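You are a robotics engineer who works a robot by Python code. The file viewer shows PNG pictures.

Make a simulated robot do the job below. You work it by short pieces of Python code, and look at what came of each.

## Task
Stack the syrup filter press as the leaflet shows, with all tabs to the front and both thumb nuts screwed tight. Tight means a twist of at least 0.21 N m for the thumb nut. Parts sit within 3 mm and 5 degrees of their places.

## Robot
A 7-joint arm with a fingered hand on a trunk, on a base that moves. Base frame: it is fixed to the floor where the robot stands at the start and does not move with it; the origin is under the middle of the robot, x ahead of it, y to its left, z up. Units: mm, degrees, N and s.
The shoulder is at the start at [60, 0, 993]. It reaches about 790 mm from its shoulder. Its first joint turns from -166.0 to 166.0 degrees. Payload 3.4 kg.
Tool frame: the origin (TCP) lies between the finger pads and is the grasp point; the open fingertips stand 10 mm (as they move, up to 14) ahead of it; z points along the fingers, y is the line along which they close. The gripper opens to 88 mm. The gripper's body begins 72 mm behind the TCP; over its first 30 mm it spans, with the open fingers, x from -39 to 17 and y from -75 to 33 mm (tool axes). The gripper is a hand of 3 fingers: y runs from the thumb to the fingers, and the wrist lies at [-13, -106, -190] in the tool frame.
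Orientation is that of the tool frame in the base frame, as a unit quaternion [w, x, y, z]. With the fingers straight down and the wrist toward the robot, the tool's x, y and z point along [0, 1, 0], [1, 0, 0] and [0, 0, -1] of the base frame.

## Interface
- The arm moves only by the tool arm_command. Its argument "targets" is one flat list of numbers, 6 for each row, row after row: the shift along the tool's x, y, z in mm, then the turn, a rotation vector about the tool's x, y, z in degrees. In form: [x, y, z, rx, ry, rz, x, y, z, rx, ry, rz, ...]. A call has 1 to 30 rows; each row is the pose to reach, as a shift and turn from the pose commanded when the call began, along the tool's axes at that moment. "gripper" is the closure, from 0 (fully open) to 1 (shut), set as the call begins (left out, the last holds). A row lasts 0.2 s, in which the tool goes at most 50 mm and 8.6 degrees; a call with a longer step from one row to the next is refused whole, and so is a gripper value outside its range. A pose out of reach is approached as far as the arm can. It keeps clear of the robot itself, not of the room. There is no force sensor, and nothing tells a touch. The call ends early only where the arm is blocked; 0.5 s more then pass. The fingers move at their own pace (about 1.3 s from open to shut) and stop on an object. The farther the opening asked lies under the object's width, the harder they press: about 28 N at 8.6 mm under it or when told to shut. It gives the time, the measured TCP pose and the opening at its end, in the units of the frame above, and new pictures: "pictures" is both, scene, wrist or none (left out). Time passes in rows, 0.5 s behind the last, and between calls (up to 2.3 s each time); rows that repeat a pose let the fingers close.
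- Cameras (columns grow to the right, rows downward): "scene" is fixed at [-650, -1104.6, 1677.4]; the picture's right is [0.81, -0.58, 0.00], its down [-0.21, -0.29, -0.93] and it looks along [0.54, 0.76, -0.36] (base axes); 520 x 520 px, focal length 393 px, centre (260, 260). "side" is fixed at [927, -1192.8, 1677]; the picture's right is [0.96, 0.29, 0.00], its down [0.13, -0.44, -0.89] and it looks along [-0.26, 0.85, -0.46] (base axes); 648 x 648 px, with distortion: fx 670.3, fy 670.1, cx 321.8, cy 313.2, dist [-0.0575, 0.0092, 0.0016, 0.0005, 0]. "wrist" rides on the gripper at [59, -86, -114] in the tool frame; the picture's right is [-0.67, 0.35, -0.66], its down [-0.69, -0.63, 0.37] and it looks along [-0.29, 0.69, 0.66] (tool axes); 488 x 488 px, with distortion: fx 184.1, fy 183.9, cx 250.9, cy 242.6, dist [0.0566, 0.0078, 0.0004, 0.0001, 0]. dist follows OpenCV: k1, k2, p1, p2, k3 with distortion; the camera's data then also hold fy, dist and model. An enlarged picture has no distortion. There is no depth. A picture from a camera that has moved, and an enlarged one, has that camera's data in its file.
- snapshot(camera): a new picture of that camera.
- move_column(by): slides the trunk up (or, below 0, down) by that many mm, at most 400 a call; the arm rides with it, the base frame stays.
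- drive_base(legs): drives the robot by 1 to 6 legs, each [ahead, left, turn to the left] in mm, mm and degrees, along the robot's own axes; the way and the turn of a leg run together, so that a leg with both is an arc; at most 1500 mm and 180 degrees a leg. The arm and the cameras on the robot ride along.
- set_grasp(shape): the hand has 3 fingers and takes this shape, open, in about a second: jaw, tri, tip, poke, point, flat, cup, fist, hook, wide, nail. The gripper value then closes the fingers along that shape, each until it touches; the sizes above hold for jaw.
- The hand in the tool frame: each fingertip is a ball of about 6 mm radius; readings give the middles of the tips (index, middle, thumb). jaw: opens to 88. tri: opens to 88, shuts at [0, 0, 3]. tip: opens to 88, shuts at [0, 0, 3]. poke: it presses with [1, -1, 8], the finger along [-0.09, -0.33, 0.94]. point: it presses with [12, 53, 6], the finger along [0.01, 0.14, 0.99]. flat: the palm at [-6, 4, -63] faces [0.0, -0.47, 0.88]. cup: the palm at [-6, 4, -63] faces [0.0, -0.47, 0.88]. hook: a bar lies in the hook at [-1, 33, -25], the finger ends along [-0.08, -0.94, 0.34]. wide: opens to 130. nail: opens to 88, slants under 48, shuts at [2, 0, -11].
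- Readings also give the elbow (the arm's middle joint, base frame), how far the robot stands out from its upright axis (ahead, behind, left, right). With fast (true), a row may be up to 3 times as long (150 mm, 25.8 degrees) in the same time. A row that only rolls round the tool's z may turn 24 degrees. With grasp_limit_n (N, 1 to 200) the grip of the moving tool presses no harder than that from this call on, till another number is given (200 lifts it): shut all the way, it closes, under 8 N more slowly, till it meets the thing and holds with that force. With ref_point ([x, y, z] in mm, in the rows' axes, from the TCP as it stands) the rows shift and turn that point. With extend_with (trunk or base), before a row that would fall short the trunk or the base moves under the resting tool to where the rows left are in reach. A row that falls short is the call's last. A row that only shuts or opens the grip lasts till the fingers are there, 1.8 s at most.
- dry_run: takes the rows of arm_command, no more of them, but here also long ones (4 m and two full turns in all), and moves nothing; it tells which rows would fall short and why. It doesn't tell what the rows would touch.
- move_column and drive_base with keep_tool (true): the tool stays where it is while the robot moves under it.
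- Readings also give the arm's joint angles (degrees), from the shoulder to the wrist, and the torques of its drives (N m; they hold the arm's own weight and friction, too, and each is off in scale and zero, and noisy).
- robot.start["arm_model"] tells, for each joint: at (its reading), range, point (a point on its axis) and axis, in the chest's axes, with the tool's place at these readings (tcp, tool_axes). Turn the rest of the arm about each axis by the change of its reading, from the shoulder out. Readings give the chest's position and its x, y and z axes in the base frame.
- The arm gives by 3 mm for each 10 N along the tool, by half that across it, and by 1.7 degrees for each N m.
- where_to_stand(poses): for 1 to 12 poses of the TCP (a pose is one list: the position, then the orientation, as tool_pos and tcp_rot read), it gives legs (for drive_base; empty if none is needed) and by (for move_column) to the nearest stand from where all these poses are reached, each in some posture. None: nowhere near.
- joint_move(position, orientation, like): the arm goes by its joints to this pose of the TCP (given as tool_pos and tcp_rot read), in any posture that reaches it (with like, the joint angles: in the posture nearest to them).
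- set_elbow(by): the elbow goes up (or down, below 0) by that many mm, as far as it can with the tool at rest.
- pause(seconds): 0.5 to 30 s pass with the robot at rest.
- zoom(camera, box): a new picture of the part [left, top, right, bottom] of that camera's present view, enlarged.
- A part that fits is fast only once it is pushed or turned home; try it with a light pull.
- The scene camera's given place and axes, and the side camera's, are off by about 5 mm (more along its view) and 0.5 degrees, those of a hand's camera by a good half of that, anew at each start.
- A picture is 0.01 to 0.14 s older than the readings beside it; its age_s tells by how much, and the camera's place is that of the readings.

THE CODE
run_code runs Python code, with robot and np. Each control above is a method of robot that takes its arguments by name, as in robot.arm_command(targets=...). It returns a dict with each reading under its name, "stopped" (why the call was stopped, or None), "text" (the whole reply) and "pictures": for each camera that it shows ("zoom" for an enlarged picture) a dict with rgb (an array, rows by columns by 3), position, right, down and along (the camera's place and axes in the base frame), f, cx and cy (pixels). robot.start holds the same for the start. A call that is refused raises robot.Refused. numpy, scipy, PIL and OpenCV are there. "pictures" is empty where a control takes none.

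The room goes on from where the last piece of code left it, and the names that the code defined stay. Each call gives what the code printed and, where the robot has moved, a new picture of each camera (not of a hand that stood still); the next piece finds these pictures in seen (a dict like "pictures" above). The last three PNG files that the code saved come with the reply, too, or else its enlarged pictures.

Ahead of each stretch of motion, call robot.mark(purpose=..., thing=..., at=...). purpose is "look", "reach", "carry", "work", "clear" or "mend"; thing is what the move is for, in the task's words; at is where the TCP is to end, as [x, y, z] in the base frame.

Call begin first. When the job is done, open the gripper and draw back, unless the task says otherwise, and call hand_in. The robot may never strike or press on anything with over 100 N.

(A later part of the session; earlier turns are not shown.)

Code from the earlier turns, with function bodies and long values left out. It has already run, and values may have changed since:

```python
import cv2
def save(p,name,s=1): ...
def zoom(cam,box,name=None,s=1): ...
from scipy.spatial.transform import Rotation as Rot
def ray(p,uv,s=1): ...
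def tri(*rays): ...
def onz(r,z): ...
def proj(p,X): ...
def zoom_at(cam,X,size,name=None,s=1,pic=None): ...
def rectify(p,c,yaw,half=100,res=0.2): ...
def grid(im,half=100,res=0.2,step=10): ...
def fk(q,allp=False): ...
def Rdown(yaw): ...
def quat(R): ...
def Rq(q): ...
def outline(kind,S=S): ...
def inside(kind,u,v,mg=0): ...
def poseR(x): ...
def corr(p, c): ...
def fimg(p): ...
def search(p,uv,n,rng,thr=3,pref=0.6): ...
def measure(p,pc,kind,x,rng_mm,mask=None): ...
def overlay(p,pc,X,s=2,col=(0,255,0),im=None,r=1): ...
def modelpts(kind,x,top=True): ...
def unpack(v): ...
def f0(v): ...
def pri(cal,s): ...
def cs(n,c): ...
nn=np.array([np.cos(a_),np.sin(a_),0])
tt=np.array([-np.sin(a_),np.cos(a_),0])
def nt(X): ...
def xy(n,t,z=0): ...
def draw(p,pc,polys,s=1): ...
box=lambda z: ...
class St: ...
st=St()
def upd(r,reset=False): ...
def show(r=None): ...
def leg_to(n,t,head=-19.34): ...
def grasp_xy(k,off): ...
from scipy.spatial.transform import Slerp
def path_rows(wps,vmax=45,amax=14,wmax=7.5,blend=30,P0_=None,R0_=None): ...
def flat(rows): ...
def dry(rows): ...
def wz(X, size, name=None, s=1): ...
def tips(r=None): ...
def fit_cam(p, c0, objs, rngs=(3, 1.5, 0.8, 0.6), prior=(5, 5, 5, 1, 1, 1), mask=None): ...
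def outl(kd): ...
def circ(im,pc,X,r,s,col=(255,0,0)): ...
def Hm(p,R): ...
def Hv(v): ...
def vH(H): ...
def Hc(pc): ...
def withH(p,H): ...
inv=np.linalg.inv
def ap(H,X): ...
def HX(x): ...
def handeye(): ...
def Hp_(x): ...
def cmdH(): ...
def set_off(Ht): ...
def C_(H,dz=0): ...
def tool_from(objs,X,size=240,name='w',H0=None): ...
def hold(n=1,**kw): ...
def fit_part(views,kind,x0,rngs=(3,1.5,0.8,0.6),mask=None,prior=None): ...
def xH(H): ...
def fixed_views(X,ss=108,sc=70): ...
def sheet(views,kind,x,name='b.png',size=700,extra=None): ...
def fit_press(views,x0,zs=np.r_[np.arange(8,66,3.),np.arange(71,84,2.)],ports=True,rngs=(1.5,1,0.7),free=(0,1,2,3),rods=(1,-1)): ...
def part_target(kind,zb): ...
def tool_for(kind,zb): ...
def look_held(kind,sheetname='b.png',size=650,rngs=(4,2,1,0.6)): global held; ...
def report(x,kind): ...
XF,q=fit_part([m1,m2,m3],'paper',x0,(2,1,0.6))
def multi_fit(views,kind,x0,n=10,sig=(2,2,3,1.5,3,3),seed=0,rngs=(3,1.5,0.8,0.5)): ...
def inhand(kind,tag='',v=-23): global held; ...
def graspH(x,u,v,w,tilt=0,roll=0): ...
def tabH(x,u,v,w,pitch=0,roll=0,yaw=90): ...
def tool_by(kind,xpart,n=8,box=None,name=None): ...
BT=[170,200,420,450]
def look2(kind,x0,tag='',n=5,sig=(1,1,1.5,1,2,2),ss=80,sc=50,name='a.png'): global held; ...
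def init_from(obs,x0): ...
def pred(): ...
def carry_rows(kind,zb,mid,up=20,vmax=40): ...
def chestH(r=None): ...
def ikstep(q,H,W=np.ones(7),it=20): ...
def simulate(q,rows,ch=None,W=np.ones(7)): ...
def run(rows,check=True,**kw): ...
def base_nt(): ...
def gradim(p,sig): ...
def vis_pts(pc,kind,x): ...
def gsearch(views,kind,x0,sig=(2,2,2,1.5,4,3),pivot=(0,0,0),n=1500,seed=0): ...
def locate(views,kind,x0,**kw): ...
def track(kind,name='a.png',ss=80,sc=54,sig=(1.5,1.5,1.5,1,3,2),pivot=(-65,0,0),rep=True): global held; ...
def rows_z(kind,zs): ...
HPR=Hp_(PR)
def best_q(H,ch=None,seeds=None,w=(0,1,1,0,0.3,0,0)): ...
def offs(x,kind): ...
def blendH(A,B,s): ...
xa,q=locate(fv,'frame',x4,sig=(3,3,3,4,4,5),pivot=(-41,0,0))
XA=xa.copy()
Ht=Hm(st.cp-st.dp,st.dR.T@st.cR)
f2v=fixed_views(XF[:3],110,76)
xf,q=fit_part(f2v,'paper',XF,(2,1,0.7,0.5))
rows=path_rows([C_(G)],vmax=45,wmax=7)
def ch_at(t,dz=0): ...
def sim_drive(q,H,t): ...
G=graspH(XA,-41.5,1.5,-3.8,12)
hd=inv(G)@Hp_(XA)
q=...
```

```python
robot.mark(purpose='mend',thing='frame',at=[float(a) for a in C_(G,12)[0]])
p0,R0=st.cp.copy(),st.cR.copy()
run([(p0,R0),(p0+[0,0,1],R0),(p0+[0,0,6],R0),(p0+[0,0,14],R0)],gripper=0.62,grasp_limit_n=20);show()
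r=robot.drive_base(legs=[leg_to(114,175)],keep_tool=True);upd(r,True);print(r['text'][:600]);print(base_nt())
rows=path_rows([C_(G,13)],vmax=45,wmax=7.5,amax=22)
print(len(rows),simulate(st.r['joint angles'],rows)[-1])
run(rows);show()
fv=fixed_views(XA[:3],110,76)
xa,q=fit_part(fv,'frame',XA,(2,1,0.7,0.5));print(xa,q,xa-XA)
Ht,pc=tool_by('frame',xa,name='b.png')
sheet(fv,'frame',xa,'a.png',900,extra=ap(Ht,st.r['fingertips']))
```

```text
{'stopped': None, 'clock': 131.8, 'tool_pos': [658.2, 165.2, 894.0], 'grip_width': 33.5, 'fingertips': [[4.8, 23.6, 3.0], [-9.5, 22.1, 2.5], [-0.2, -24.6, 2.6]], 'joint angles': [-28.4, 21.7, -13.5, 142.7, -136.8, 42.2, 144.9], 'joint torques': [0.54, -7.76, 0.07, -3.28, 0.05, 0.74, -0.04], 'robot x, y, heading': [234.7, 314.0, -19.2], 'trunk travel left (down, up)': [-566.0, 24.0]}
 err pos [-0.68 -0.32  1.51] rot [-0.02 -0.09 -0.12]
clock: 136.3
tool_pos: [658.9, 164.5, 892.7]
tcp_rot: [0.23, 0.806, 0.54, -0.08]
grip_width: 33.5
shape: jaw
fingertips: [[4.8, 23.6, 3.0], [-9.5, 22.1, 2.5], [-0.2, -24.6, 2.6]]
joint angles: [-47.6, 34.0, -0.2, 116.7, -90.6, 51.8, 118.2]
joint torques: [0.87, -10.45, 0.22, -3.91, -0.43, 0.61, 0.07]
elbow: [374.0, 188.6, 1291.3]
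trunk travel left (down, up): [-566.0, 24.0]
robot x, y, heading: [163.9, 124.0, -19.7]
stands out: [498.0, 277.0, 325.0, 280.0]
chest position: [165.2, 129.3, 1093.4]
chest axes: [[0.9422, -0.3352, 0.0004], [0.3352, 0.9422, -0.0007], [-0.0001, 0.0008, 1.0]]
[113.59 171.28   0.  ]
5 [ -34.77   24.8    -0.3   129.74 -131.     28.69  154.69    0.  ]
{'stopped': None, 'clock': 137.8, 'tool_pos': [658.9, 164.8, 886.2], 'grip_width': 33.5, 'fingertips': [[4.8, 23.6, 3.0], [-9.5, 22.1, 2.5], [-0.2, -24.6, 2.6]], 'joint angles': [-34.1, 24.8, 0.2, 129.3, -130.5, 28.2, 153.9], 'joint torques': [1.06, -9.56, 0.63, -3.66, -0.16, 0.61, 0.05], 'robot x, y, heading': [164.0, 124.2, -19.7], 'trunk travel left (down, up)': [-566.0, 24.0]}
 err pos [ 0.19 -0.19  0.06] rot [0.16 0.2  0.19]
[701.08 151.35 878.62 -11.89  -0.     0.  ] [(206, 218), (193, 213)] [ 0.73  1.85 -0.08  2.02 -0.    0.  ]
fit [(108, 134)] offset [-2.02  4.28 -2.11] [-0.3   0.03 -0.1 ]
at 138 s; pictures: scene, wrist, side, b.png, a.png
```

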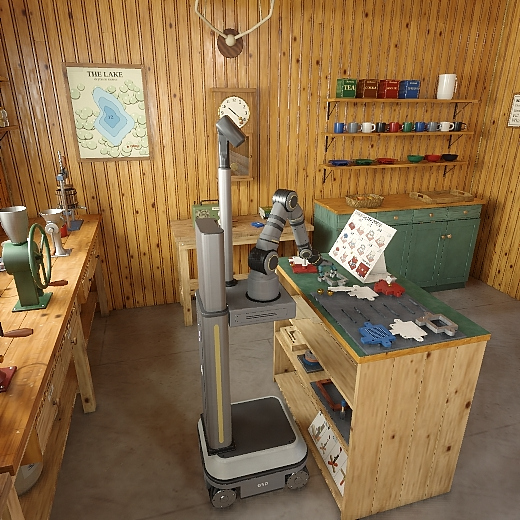

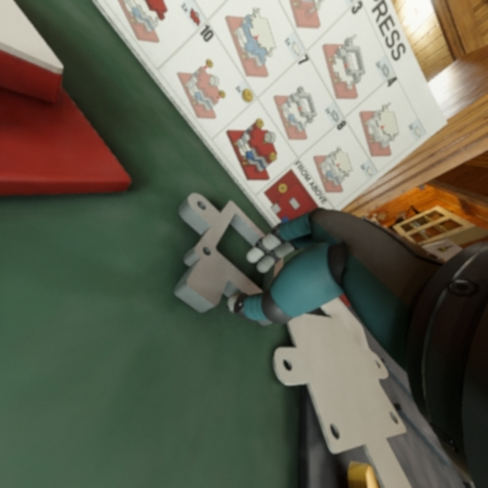

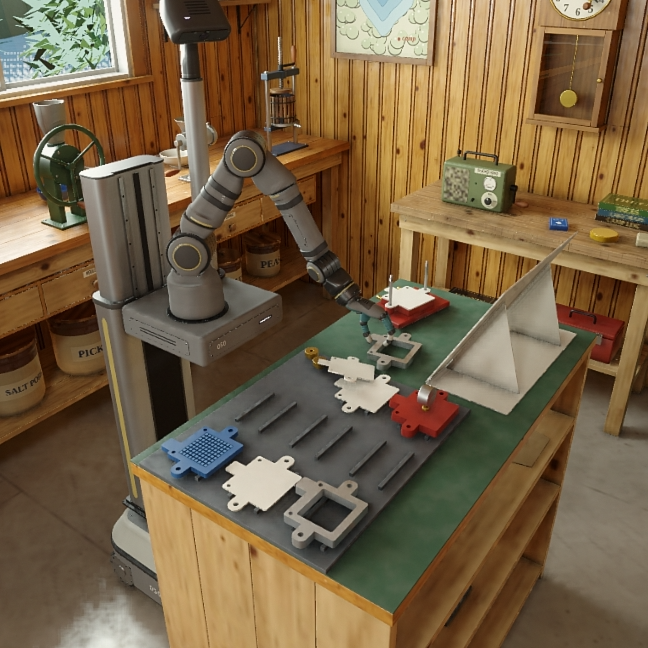

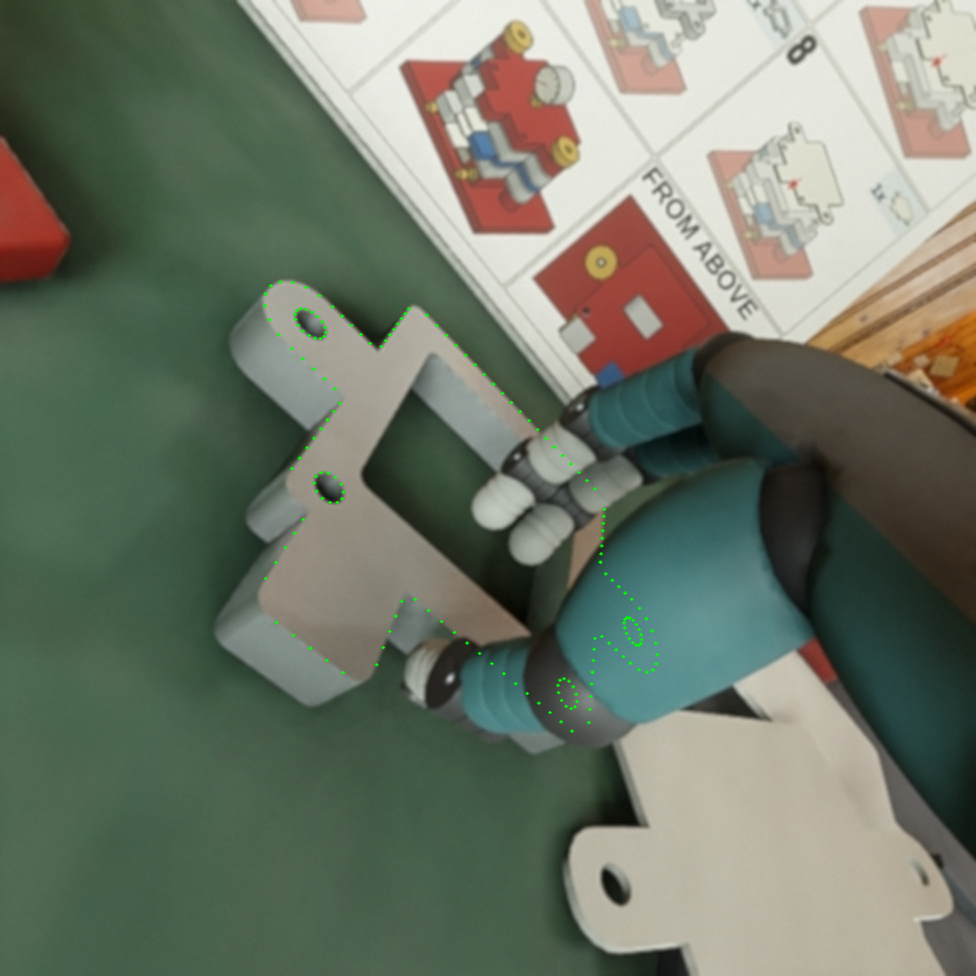

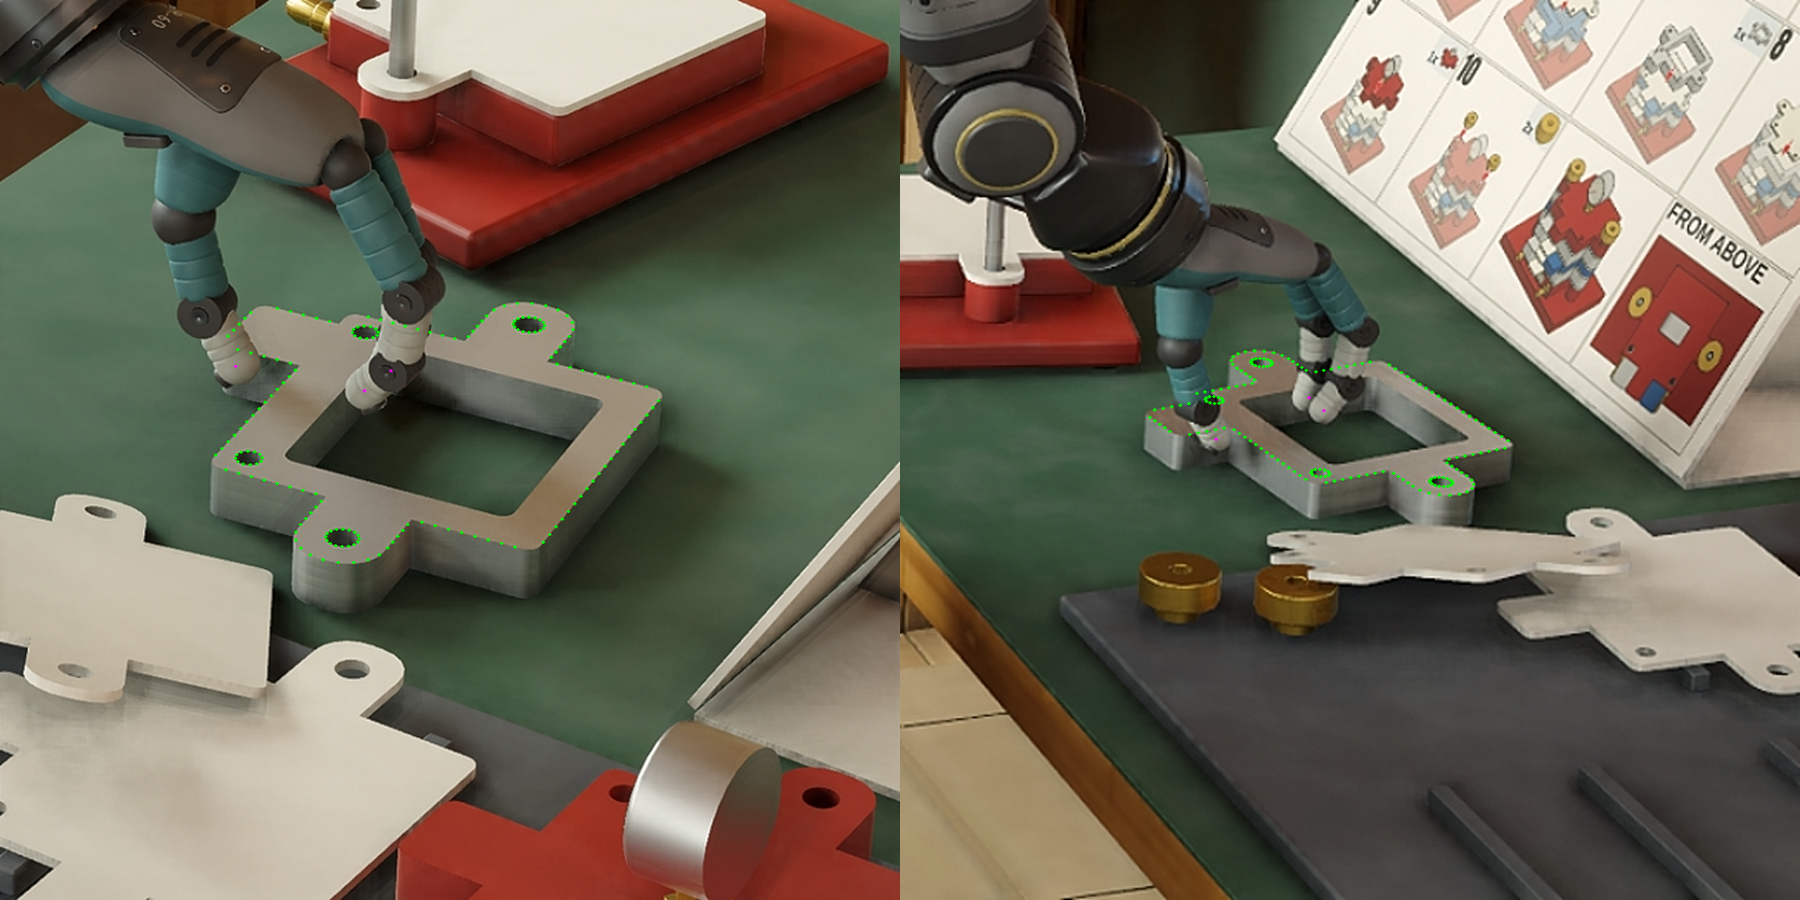

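```python
XA=xa.copy();XA[4:]=0
G=graspH(XA,-41.2,1.0,-4.0,12)
robot.mark(purpose='reach',thing='frame',at=[float(a) for a in C_(G)[0]])
run([C_(G,8),C_(G,3),C_(G,0.3)],gripper=0.73)
run([C_(G)]*2,gripper=1.0,grasp_limit_n=20);show()
held=inv(G)@Hp_(XA)
x,fv=track('frame','a.png',ss=108,sc=72,pivot=(-41,0,0),sig=(1,1,1,1,1,1),rep=False)
```

```text
{'stopped': None, 'clock': 140.3, 'tool_pos': [659.5, 163.8, 873.4], 'grip_width': 12.0, 'fingertips': [[5.8, 12.1, 3.8], [-9.5, 12.7, 3.1], [-0.2, -12.2, 1.9]], 'joint angles': [-31.8, 27.2, 1.7, 129.1, -137.2, 29.2, 158.0], 'joint torques': [0.6, -10.03, 0.53, -4.31, -0.11, 0.81, -0.05], 'robot x, y, heading': [163.9, 124.2, -19.7], 'trunk travel left (down, up)': [-566.0, 24.0]}
 err pos [ 0.25 -1.08  0.55] rot [0.12 0.23 0.06]
140.3 part [701.41 151.06 878.65 -12.    -0.01  -0.01] vs expected [ 0.33 -0.29  0.03 -0.11 -0.01 -0.01] [(193, 208), (173, 201)] tips [-28.97   6.96  -5.22 -28.5   -8.34  -4.42 -53.12   0.91  -8.41]
at 140 s; pictures: scene, wrist, side, a.png
```

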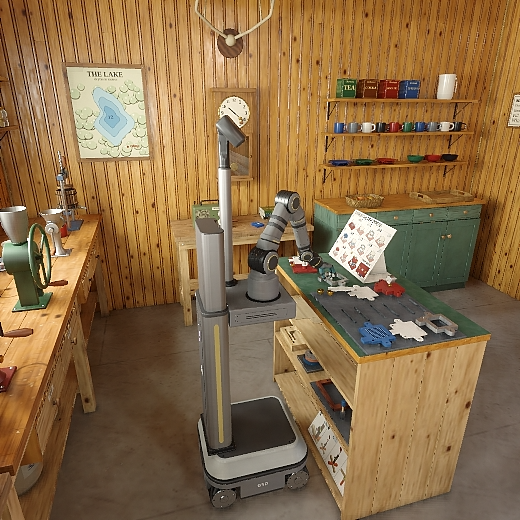

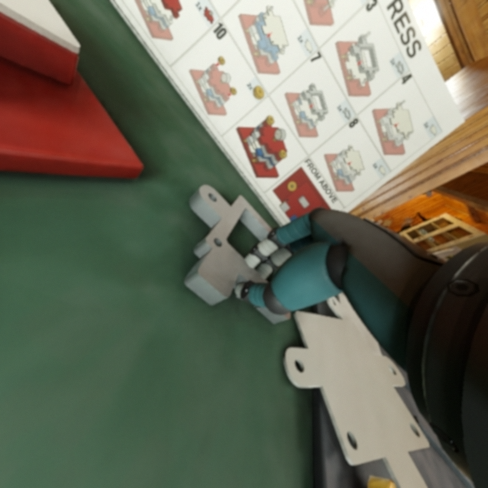

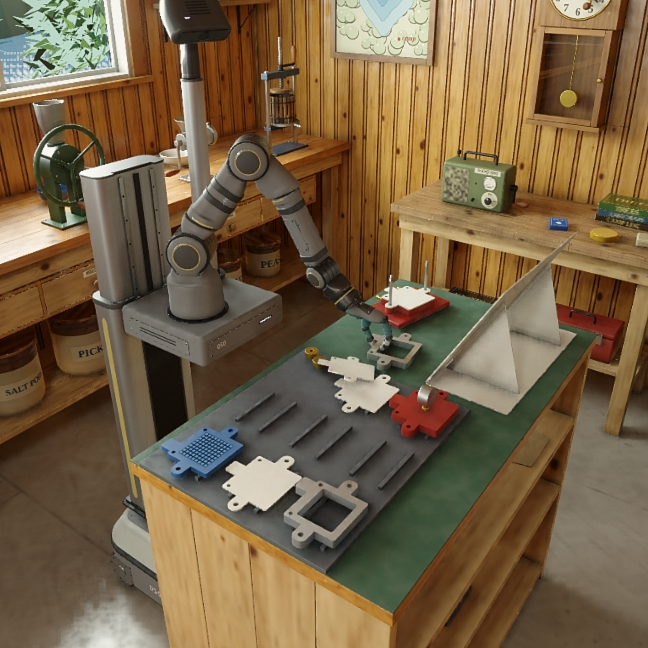

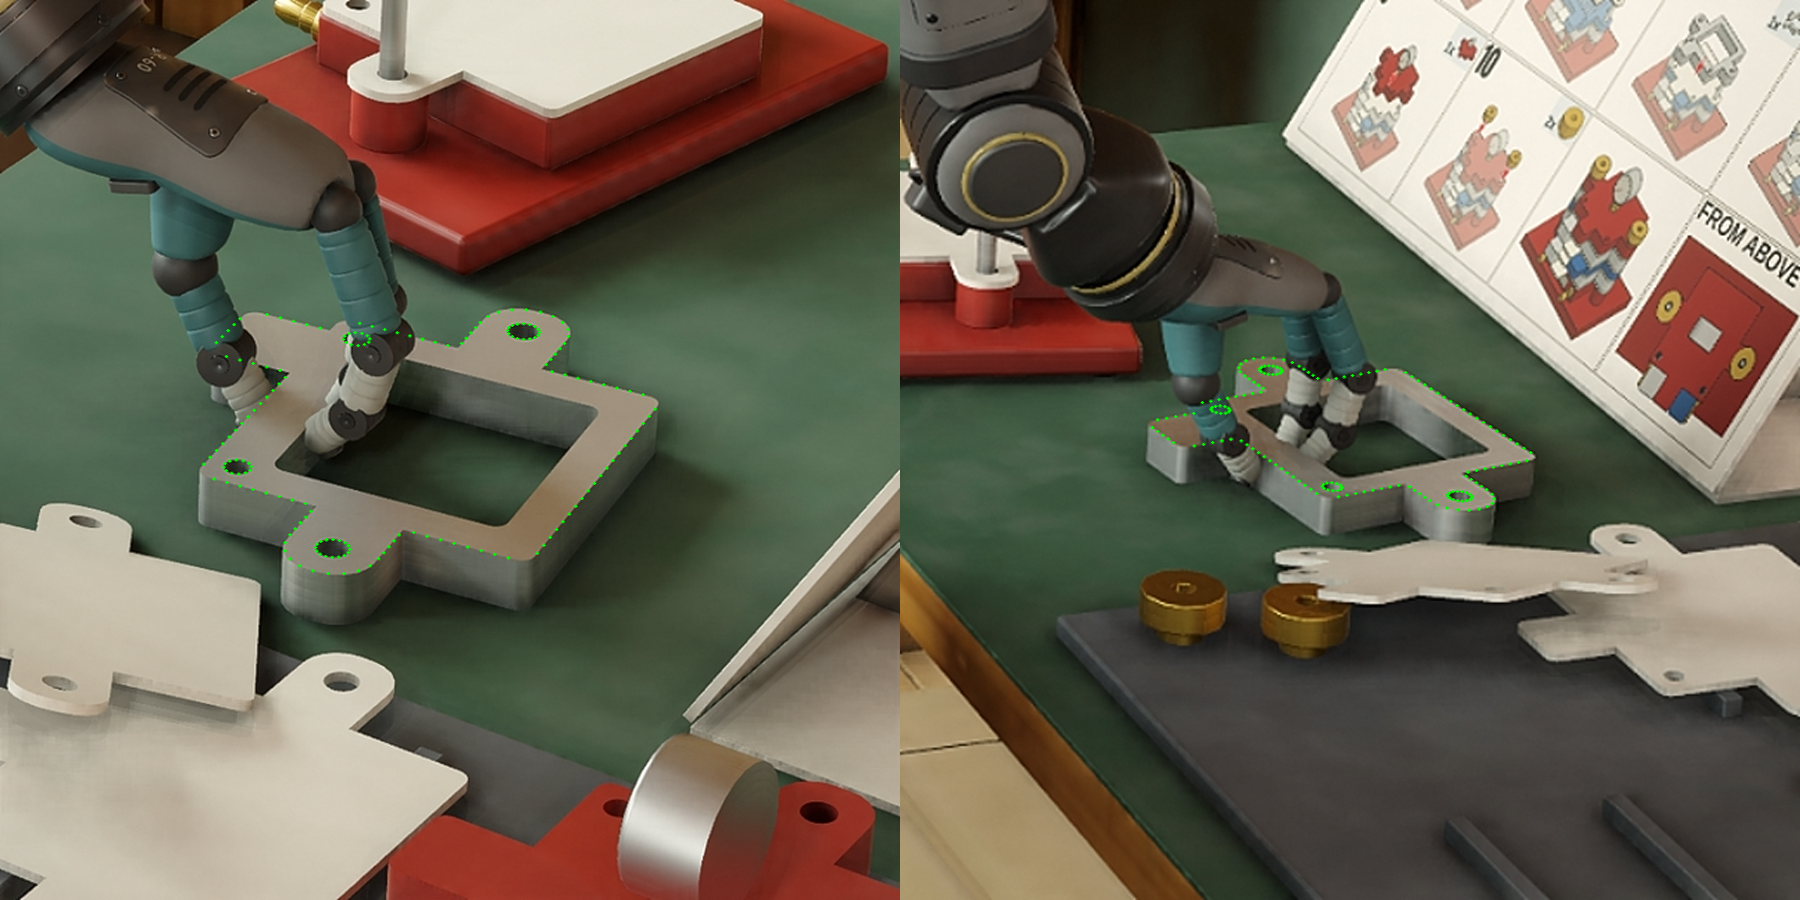

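```python
Hh=tool_for('frame',94);ph,Rh=C_(Hh)
Rm=Slerp([0,1],Rot.from_matrix([st.cR,Rh]))
pm=st.cp+8*tt-8*nn;pm[2]=ph[2]+18
rows=path_rows([(pm,Rm(0.2).as_matrix()),(ph+[0,0,16],Rh),(ph,Rh)],blend=45,amax=10,vmax=40)
print(len(rows),[np.round(ap(inv(HPR)@Hm(p-st.dp,R)@held,[0,81,-16])).tolist() for p,R in rows])
robot.mark(purpose='carry',thing='frame',at=[float(a) for a in C_(tool_for('frame',3))[0]])
run(rows);show()
x,fv=track('frame','a.png',ss=108,sc=72,pivot=(-41,0,-7),sig=(1.5,1.5,1.5,1.5,3,2))
```

```text
13 [[106.0, -114.0, -26.0], [105.0, -113.0, -6.0], [104.0, -112.0, 24.0], [104.0, -111.0, 64.0], [99.0, -104.0, 96.0], [88.0, -83.0, 111.0], [72.0, -51.0, 111.0], [54.0, -18.0, 111.0], [37.0, 14.0, 111.0], [19.0, 46.0, 110.0], [6.0, 70.0, 110.0], [0.0, 81.0, 104.0], [-0.0, 81.0, 94.0]]
{'stopped': None, 'clock': 143.4, 'tool_pos': [653.5, 411.4, 1003.6], 'grip_width': 11.5, 'fingertips': [[6.4, 13.0, 3.0], [-10.0, 12.2, 4.3], [-0.2, -12.2, 1.9]], 'joint angles': [-63.6, 37.9, 9.1, 79.5, -59.5, 70.1, 108.9], 'joint torques': [0.89, -15.24, 0.44, -5.93, -1.2, 0.34, 0.09], 'robot x, y, heading': [163.9, 124.1, -19.7], 'trunk travel left (down, up)': [-566.0, 24.0]}
 err pos [0.05 0.81 0.98] rot [ 0.06 -0.03 -0.01]
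143.4 part [ 691.47  385.37 1005.83  -30.49    1.74    0.27] vs expected [ 1.73  1.97 -2.57  1.73  1.74  0.27] [(191, 201), (168, 195)] tips [-28.44   5.82  -2.57 -29.38 -10.56  -3.96 -53.36  -0.1   -7.46]
underside holes off the rods: L [-2.12  2.62 91.76] R [ 1.97  2.69 91.11] ypr [1.73 1.74 0.27]
at 143 s; pictures: scene, wrist, side, a.png
```

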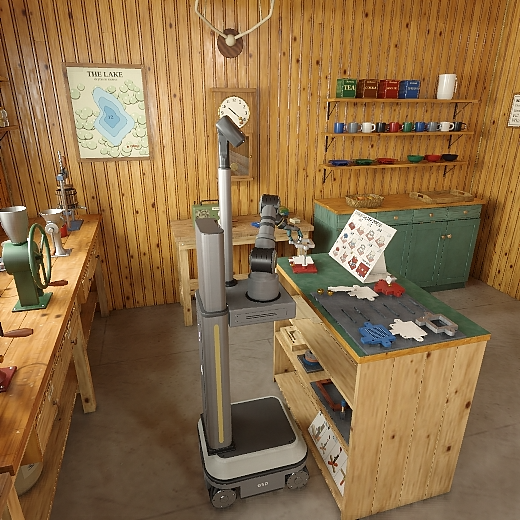

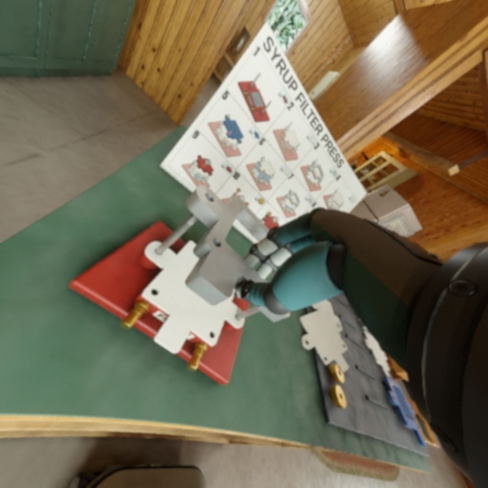

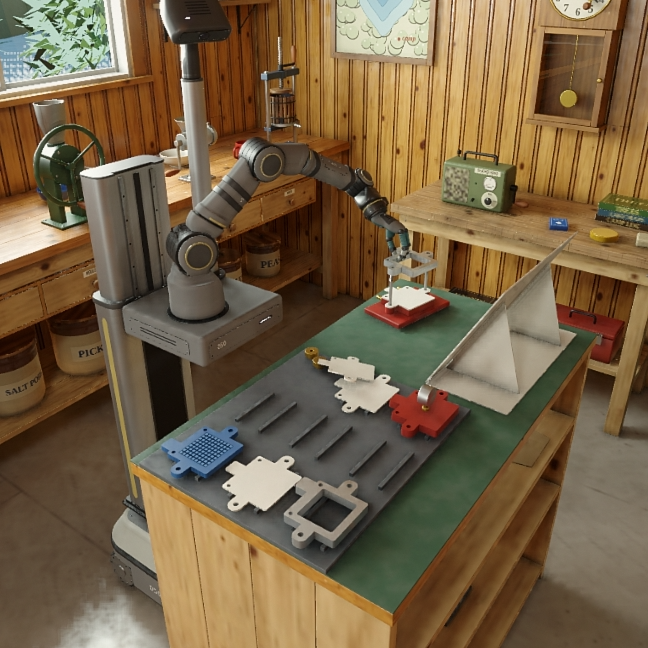

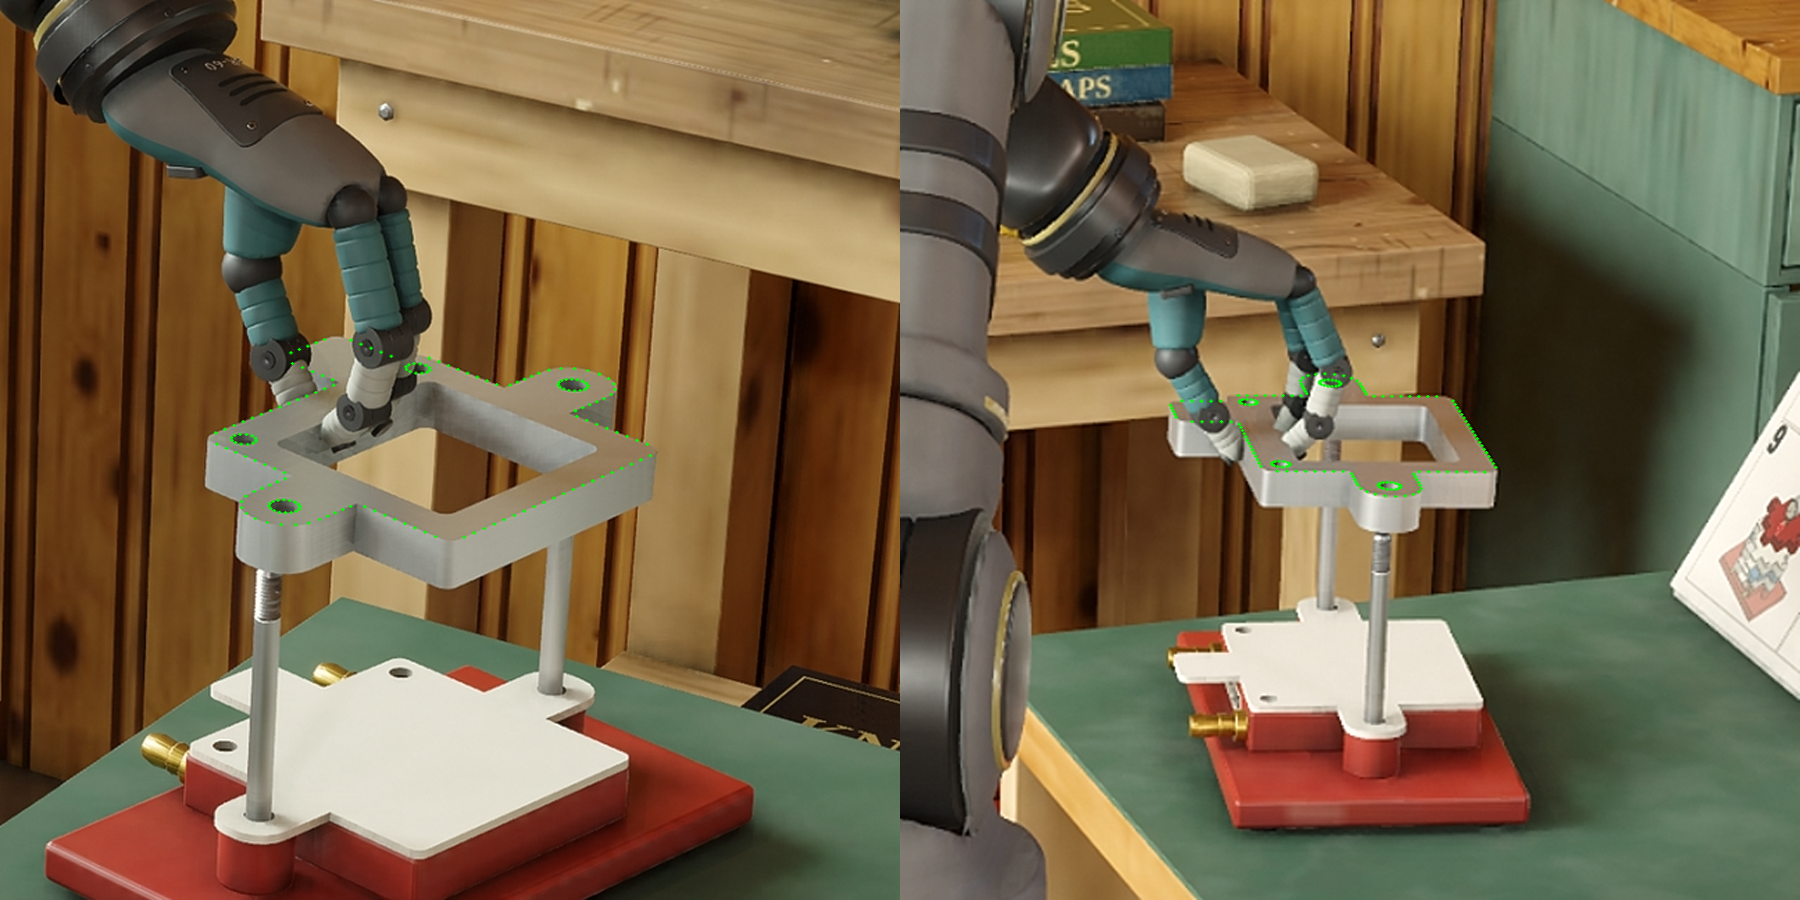

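```python
run(rows_z('frame',[89.5,88.5]));show()
x,fv=track('frame','a.png',ss=108,sc=72,pivot=(-41,0,-7),sig=(1,1,1,1,1.5,1))
```

```text
{'stopped': None, 'clock': 144.5, 'tool_pos': [653.2, 411.7, 998.4], 'grip_width': 10.0, 'fingertips': [[1.8, 13.3, 2.7], [-10.5, 10.2, 2.9], [3.9, -11.2, 1.9]], 'joint angles': [-64.8, 39.1, 8.4, 79.1, -60.4, 71.6, 111.2], 'joint torques': [0.69, -14.3, 0.5, -5.91, -1.18, 0.55, 0.03], 'robot x, y, heading': [163.9, 124.2, -19.7], 'trunk travel left (down, up)': [-566.0, 24.0]}
 err pos [ 0.79  2.04 -0.02] rot [0.16 0.04 0.06]
144.5 part [ 690.61  382.16 1003.11  -35.17    0.59   -7.35] vs expected [ 0.88 -1.24  0.2  -2.94  0.59 -7.35] [(78, 102), (27, 88)] tips [-29.78   0.61  -2.65 -32.45 -11.54  -5.13 -53.76   2.8   -7.7 ]
underside holes off the rods: L [ 4.51 -3.26 80.14] R [-2.24 -1.97 97.53] ypr [-2.94  0.59 -7.35]
at 145 s; pictures: scene, wrist, side, a.png
```

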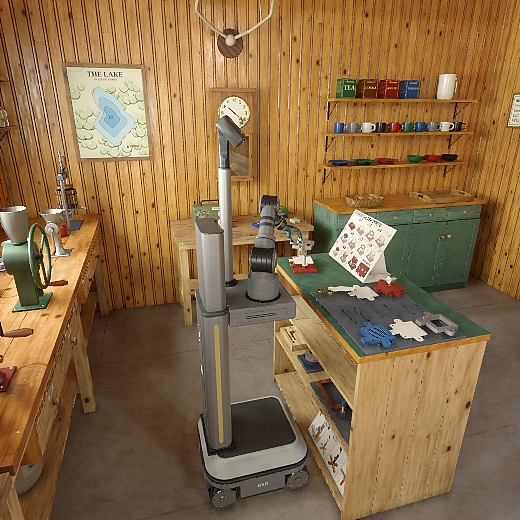

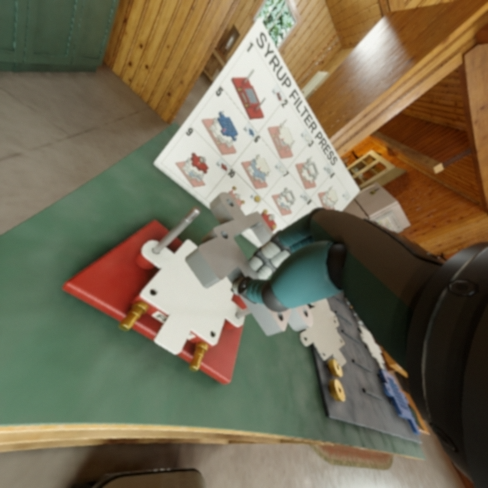

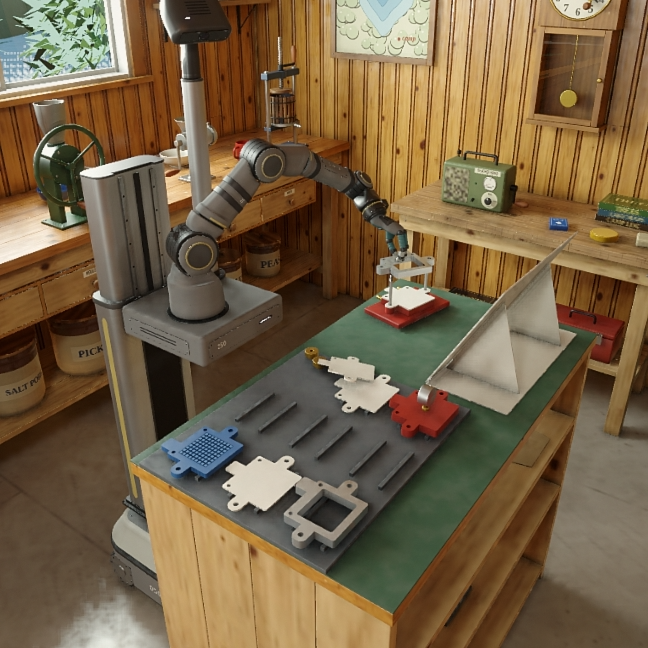

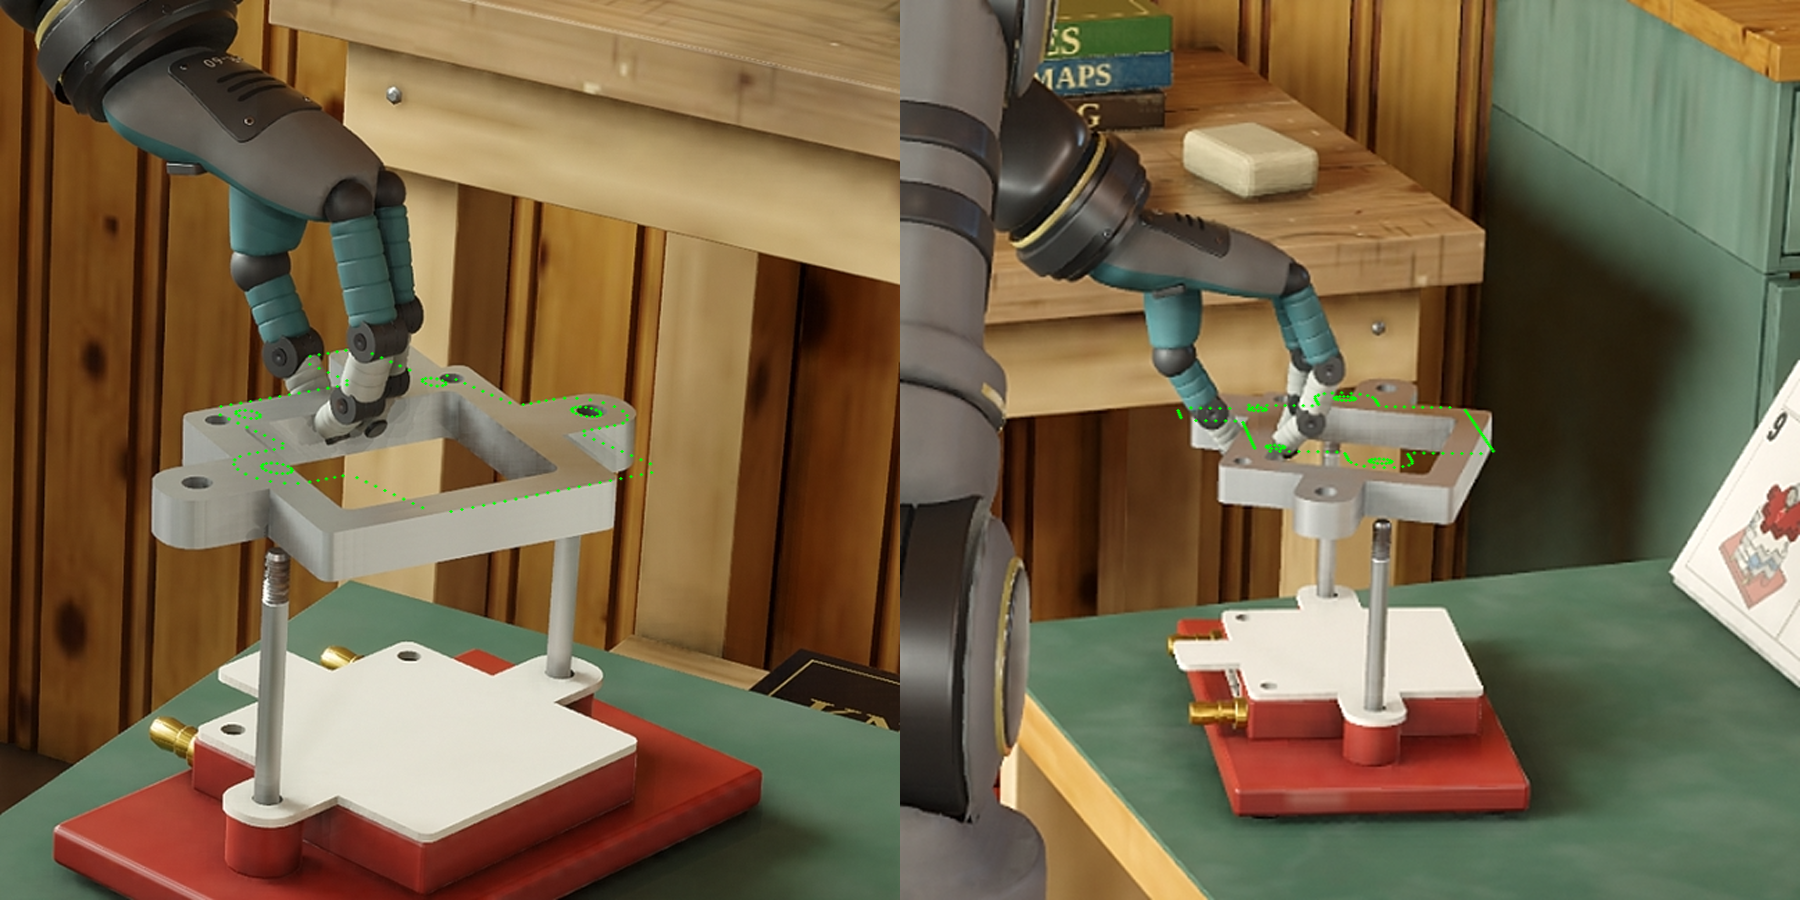

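```python
xp=xH(tool_for('frame',88.5)@held) 
xb=xH(part_target('frame',88.5))
def refit(xb,kind='frame',pivot=(-41,0,-7),yaws=(-20,-12,-5,0,5,12,20),ss=108,sc=72,name='a.png'):
    fv=fixed_views(xb[:3],ss,sc);best=None
    for y in yaws:
        x0=xH(Hp_(xb)@Hm(pivot,Rot.from_euler('z',y,degrees=True).as_matrix())@Hm(-np.array(pivot),np.eye(3)))
        x,q=locate(fv,kind,x0,sig=(1.5,1.5,1.5,3,2,2),pivot=pivot,n=600);s=sum(a for a,b in q)
        if best is None or s>best[2]: best=(x,q,s)
    if name: sheet(fv,kind,best[0],name,900)
    return best[0],best[1],fv
r=robot.snapshot(camera='side');print({k:v for k,v in r.items() if k not in('pictures',)})
x,q,fv=refit(xb);print(x,q);report(x,'frame')
```

```text
{'stopped': None, 'text': 'taken', 'taken': ''}
[ 680.26  373.52 1003.13  -52.     -0.32    0.88] [(193, 202), (173, 193)]
underside holes off the rods: L [ 20.42 -17.22  89.77] R [-25.58  -9.19  87.68] ypr [-19.78  -0.32   0.88]
at 145 s; pictures: a.png
```

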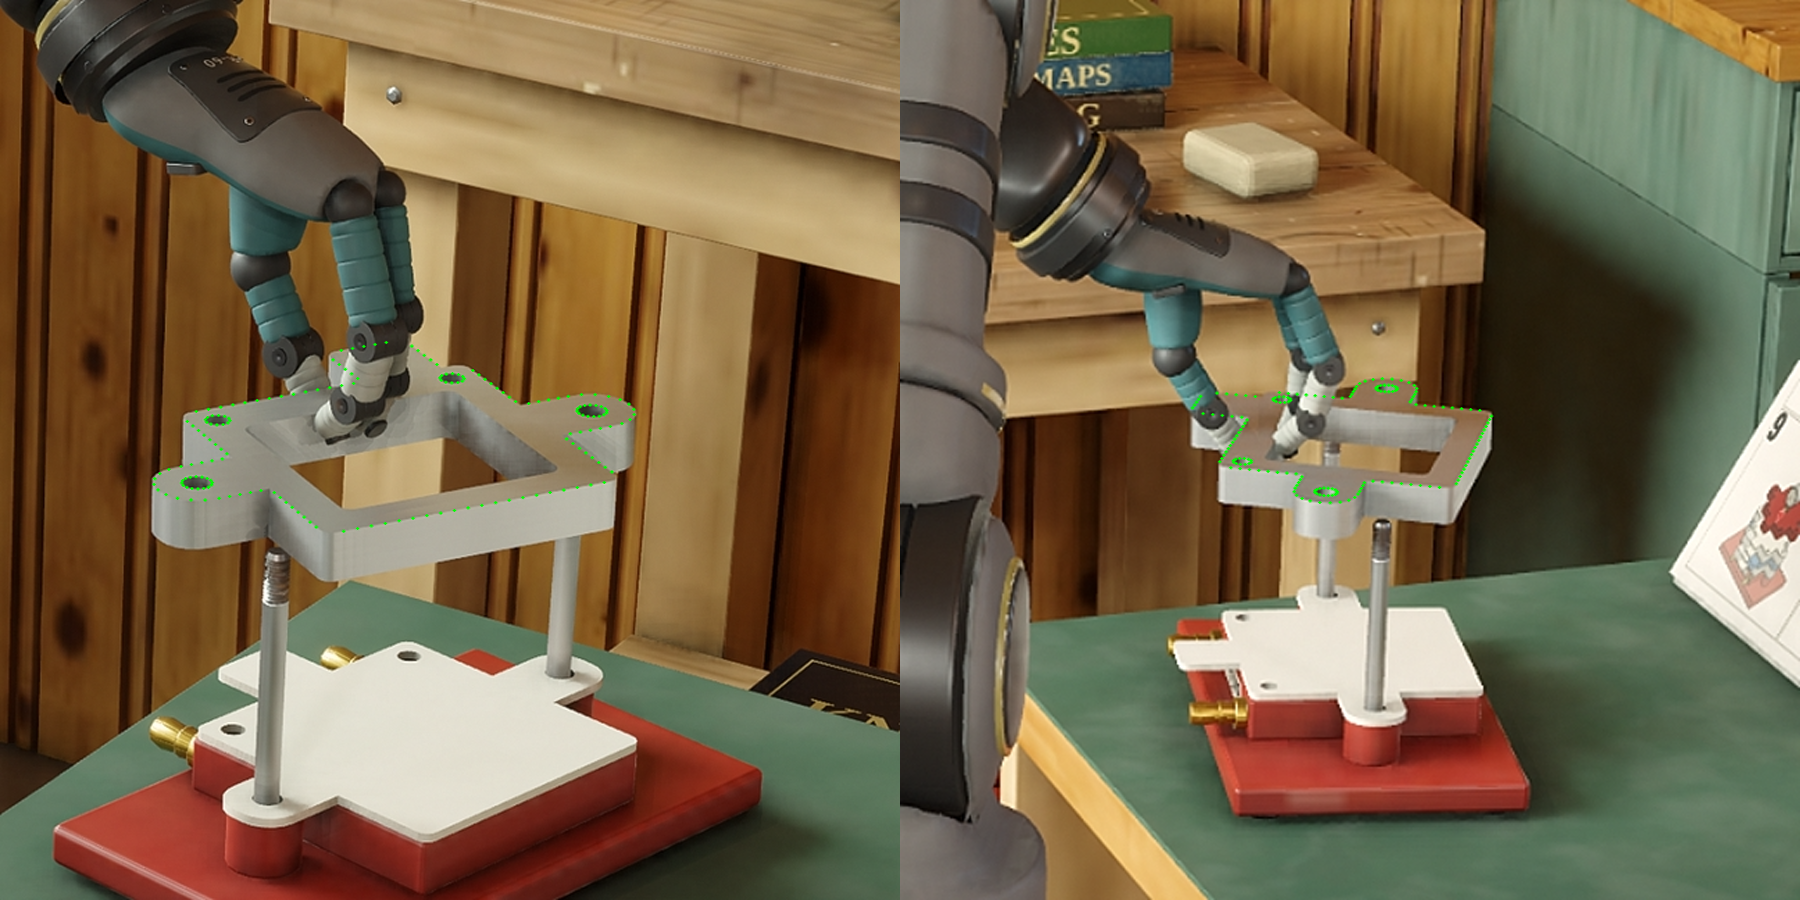

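```python
print([p.get('age_s') for p in fv],{k:p.get('age_s') for k,p in seen.items()})
r=robot.pause(seconds=0.5);upd(r);show()
x,q,fv=refit(xb);print(x,q);report(x,'frame')
```

```text
[0.044, 0.048] {'scene': 0.048, 'wrist': 0.04, 'side': 0.044}
{'stopped': None, 'clock': 145.0, 'tool_pos': [653.2, 411.7, 998.4], 'grip_width': 10.6, 'fingertips': [[1.8, 13.3, 2.7], [-9.1, 12.1, 3.0], [0.1, -10.8, 2.3]], 'joint angles': [-64.8, 39.1, 8.4, 79.1, -60.3, 71.6, 111.2], 'joint torques': [0.8, -14.61, 0.41, -5.99, -1.16, 0.55, -0.02], 'robot x, y, heading': [163.9, 124.2, -19.7], 'trunk travel left (down, up)': [-566.0, 24.0]}
 err pos [ 0.79  2.04 -0.02] rot [0.16 0.04 0.06]
[ 684.76  376.3  1002.89  -42.1     0.29   -0.83] [(192, 205), (169, 196)]
underside holes off the rods: L [11.11 -9.88 87.5 ] R [-12.2   -7.85  89.47] ypr [-9.88  0.29 -0.83]
at 145 s; pictures: scene, wrist, side, a.png
```

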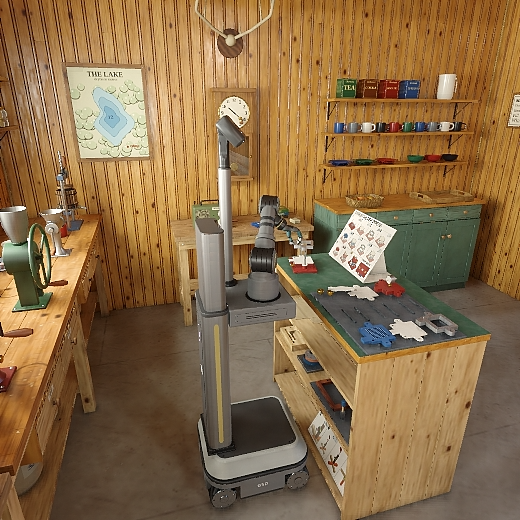

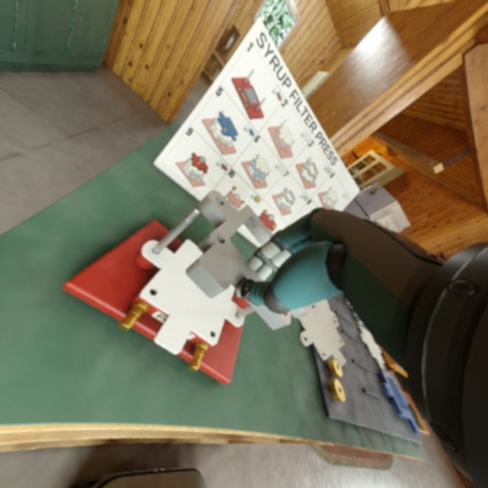

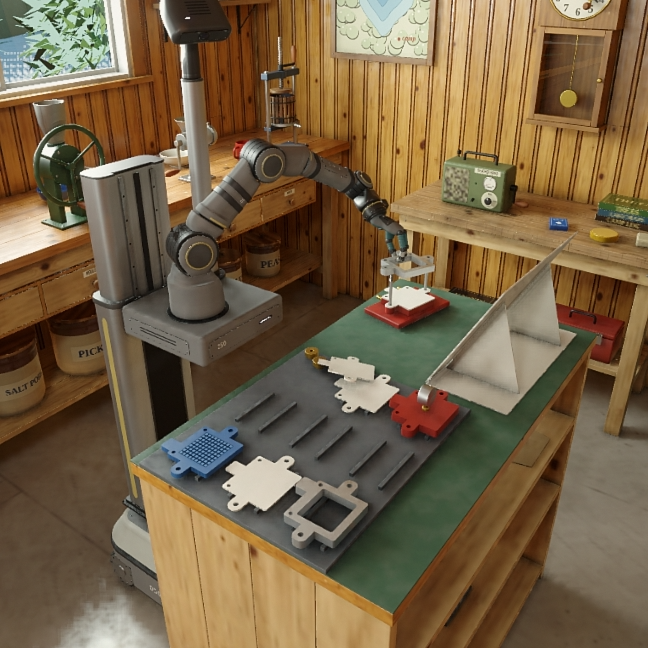

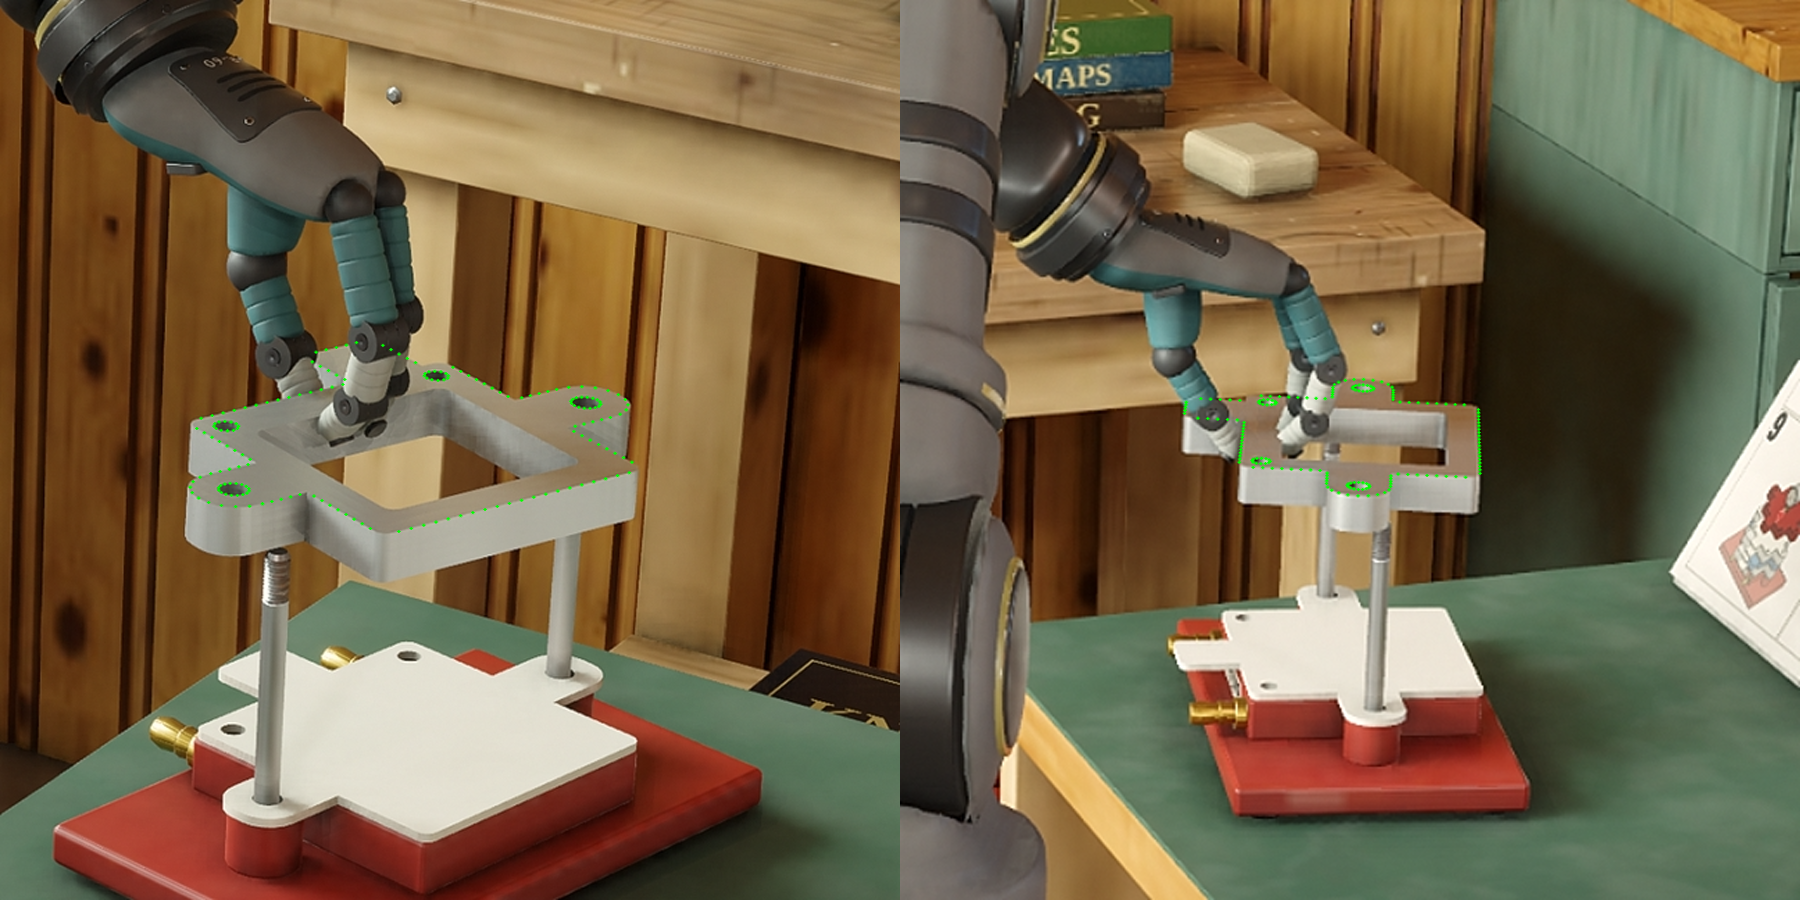

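```python
r=robot.pause(seconds=0.5);upd(r);show()
x,q,fv=refit(xb,yaws=(-22,-15,-8,0,8,15));print(x,q);report(x,'frame')
print('tips',ap(inv(Hp_(x))@Hm(st.p-st.dp,st.R),st.r['fingertips']))
p1=zoom_at('side',st.p,40);p2=zoom_at('scene',st.p,30)
save(np.hstack([cv2.resize(p['rgb'],(800,800),interpolation=cv2.INTER_CUBIC) for p in (p1,p2)]),'b.png')
```

```text
{'stopped': None, 'clock': 145.5, 'tool_pos': [653.2, 411.6, 998.4], 'grip_width': 10.6, 'fingertips': [[2.0, 12.5, 3.0], [-9.5, 12.4, 4.3], [-1.6, -12.1, 1.9]], 'joint angles': [-64.8, 39.1, 8.4, 79.1, -60.3, 71.6, 111.2], 'joint torques': [0.74, -14.38, 0.43, -5.94, -1.13, 0.52, 0.03], 'robot x, y, heading': [163.9, 124.2, -19.7], 'trunk travel left (down, up)': [-566.0, 24.0]}
 err pos [ 0.79  1.94 -0.02] rot [0.16 0.04 0.06]
[ 687.66  380.14 1002.42  -34.12    0.8    -0.94] [(191, 205), (169, 197)]
underside holes off the rods: L [ 1.99 -4.15 86.9 ] R [-2.49 -4.06 89.14] ypr [-1.9   0.8  -0.94]
tips [[-29.6    6.43  -2.55]
 [-29.31  -5.05  -4.  ]
 [-53.68   2.76  -7.66]]
at 146 s; pictures: scene, wrist, side, a.png, b.png
```

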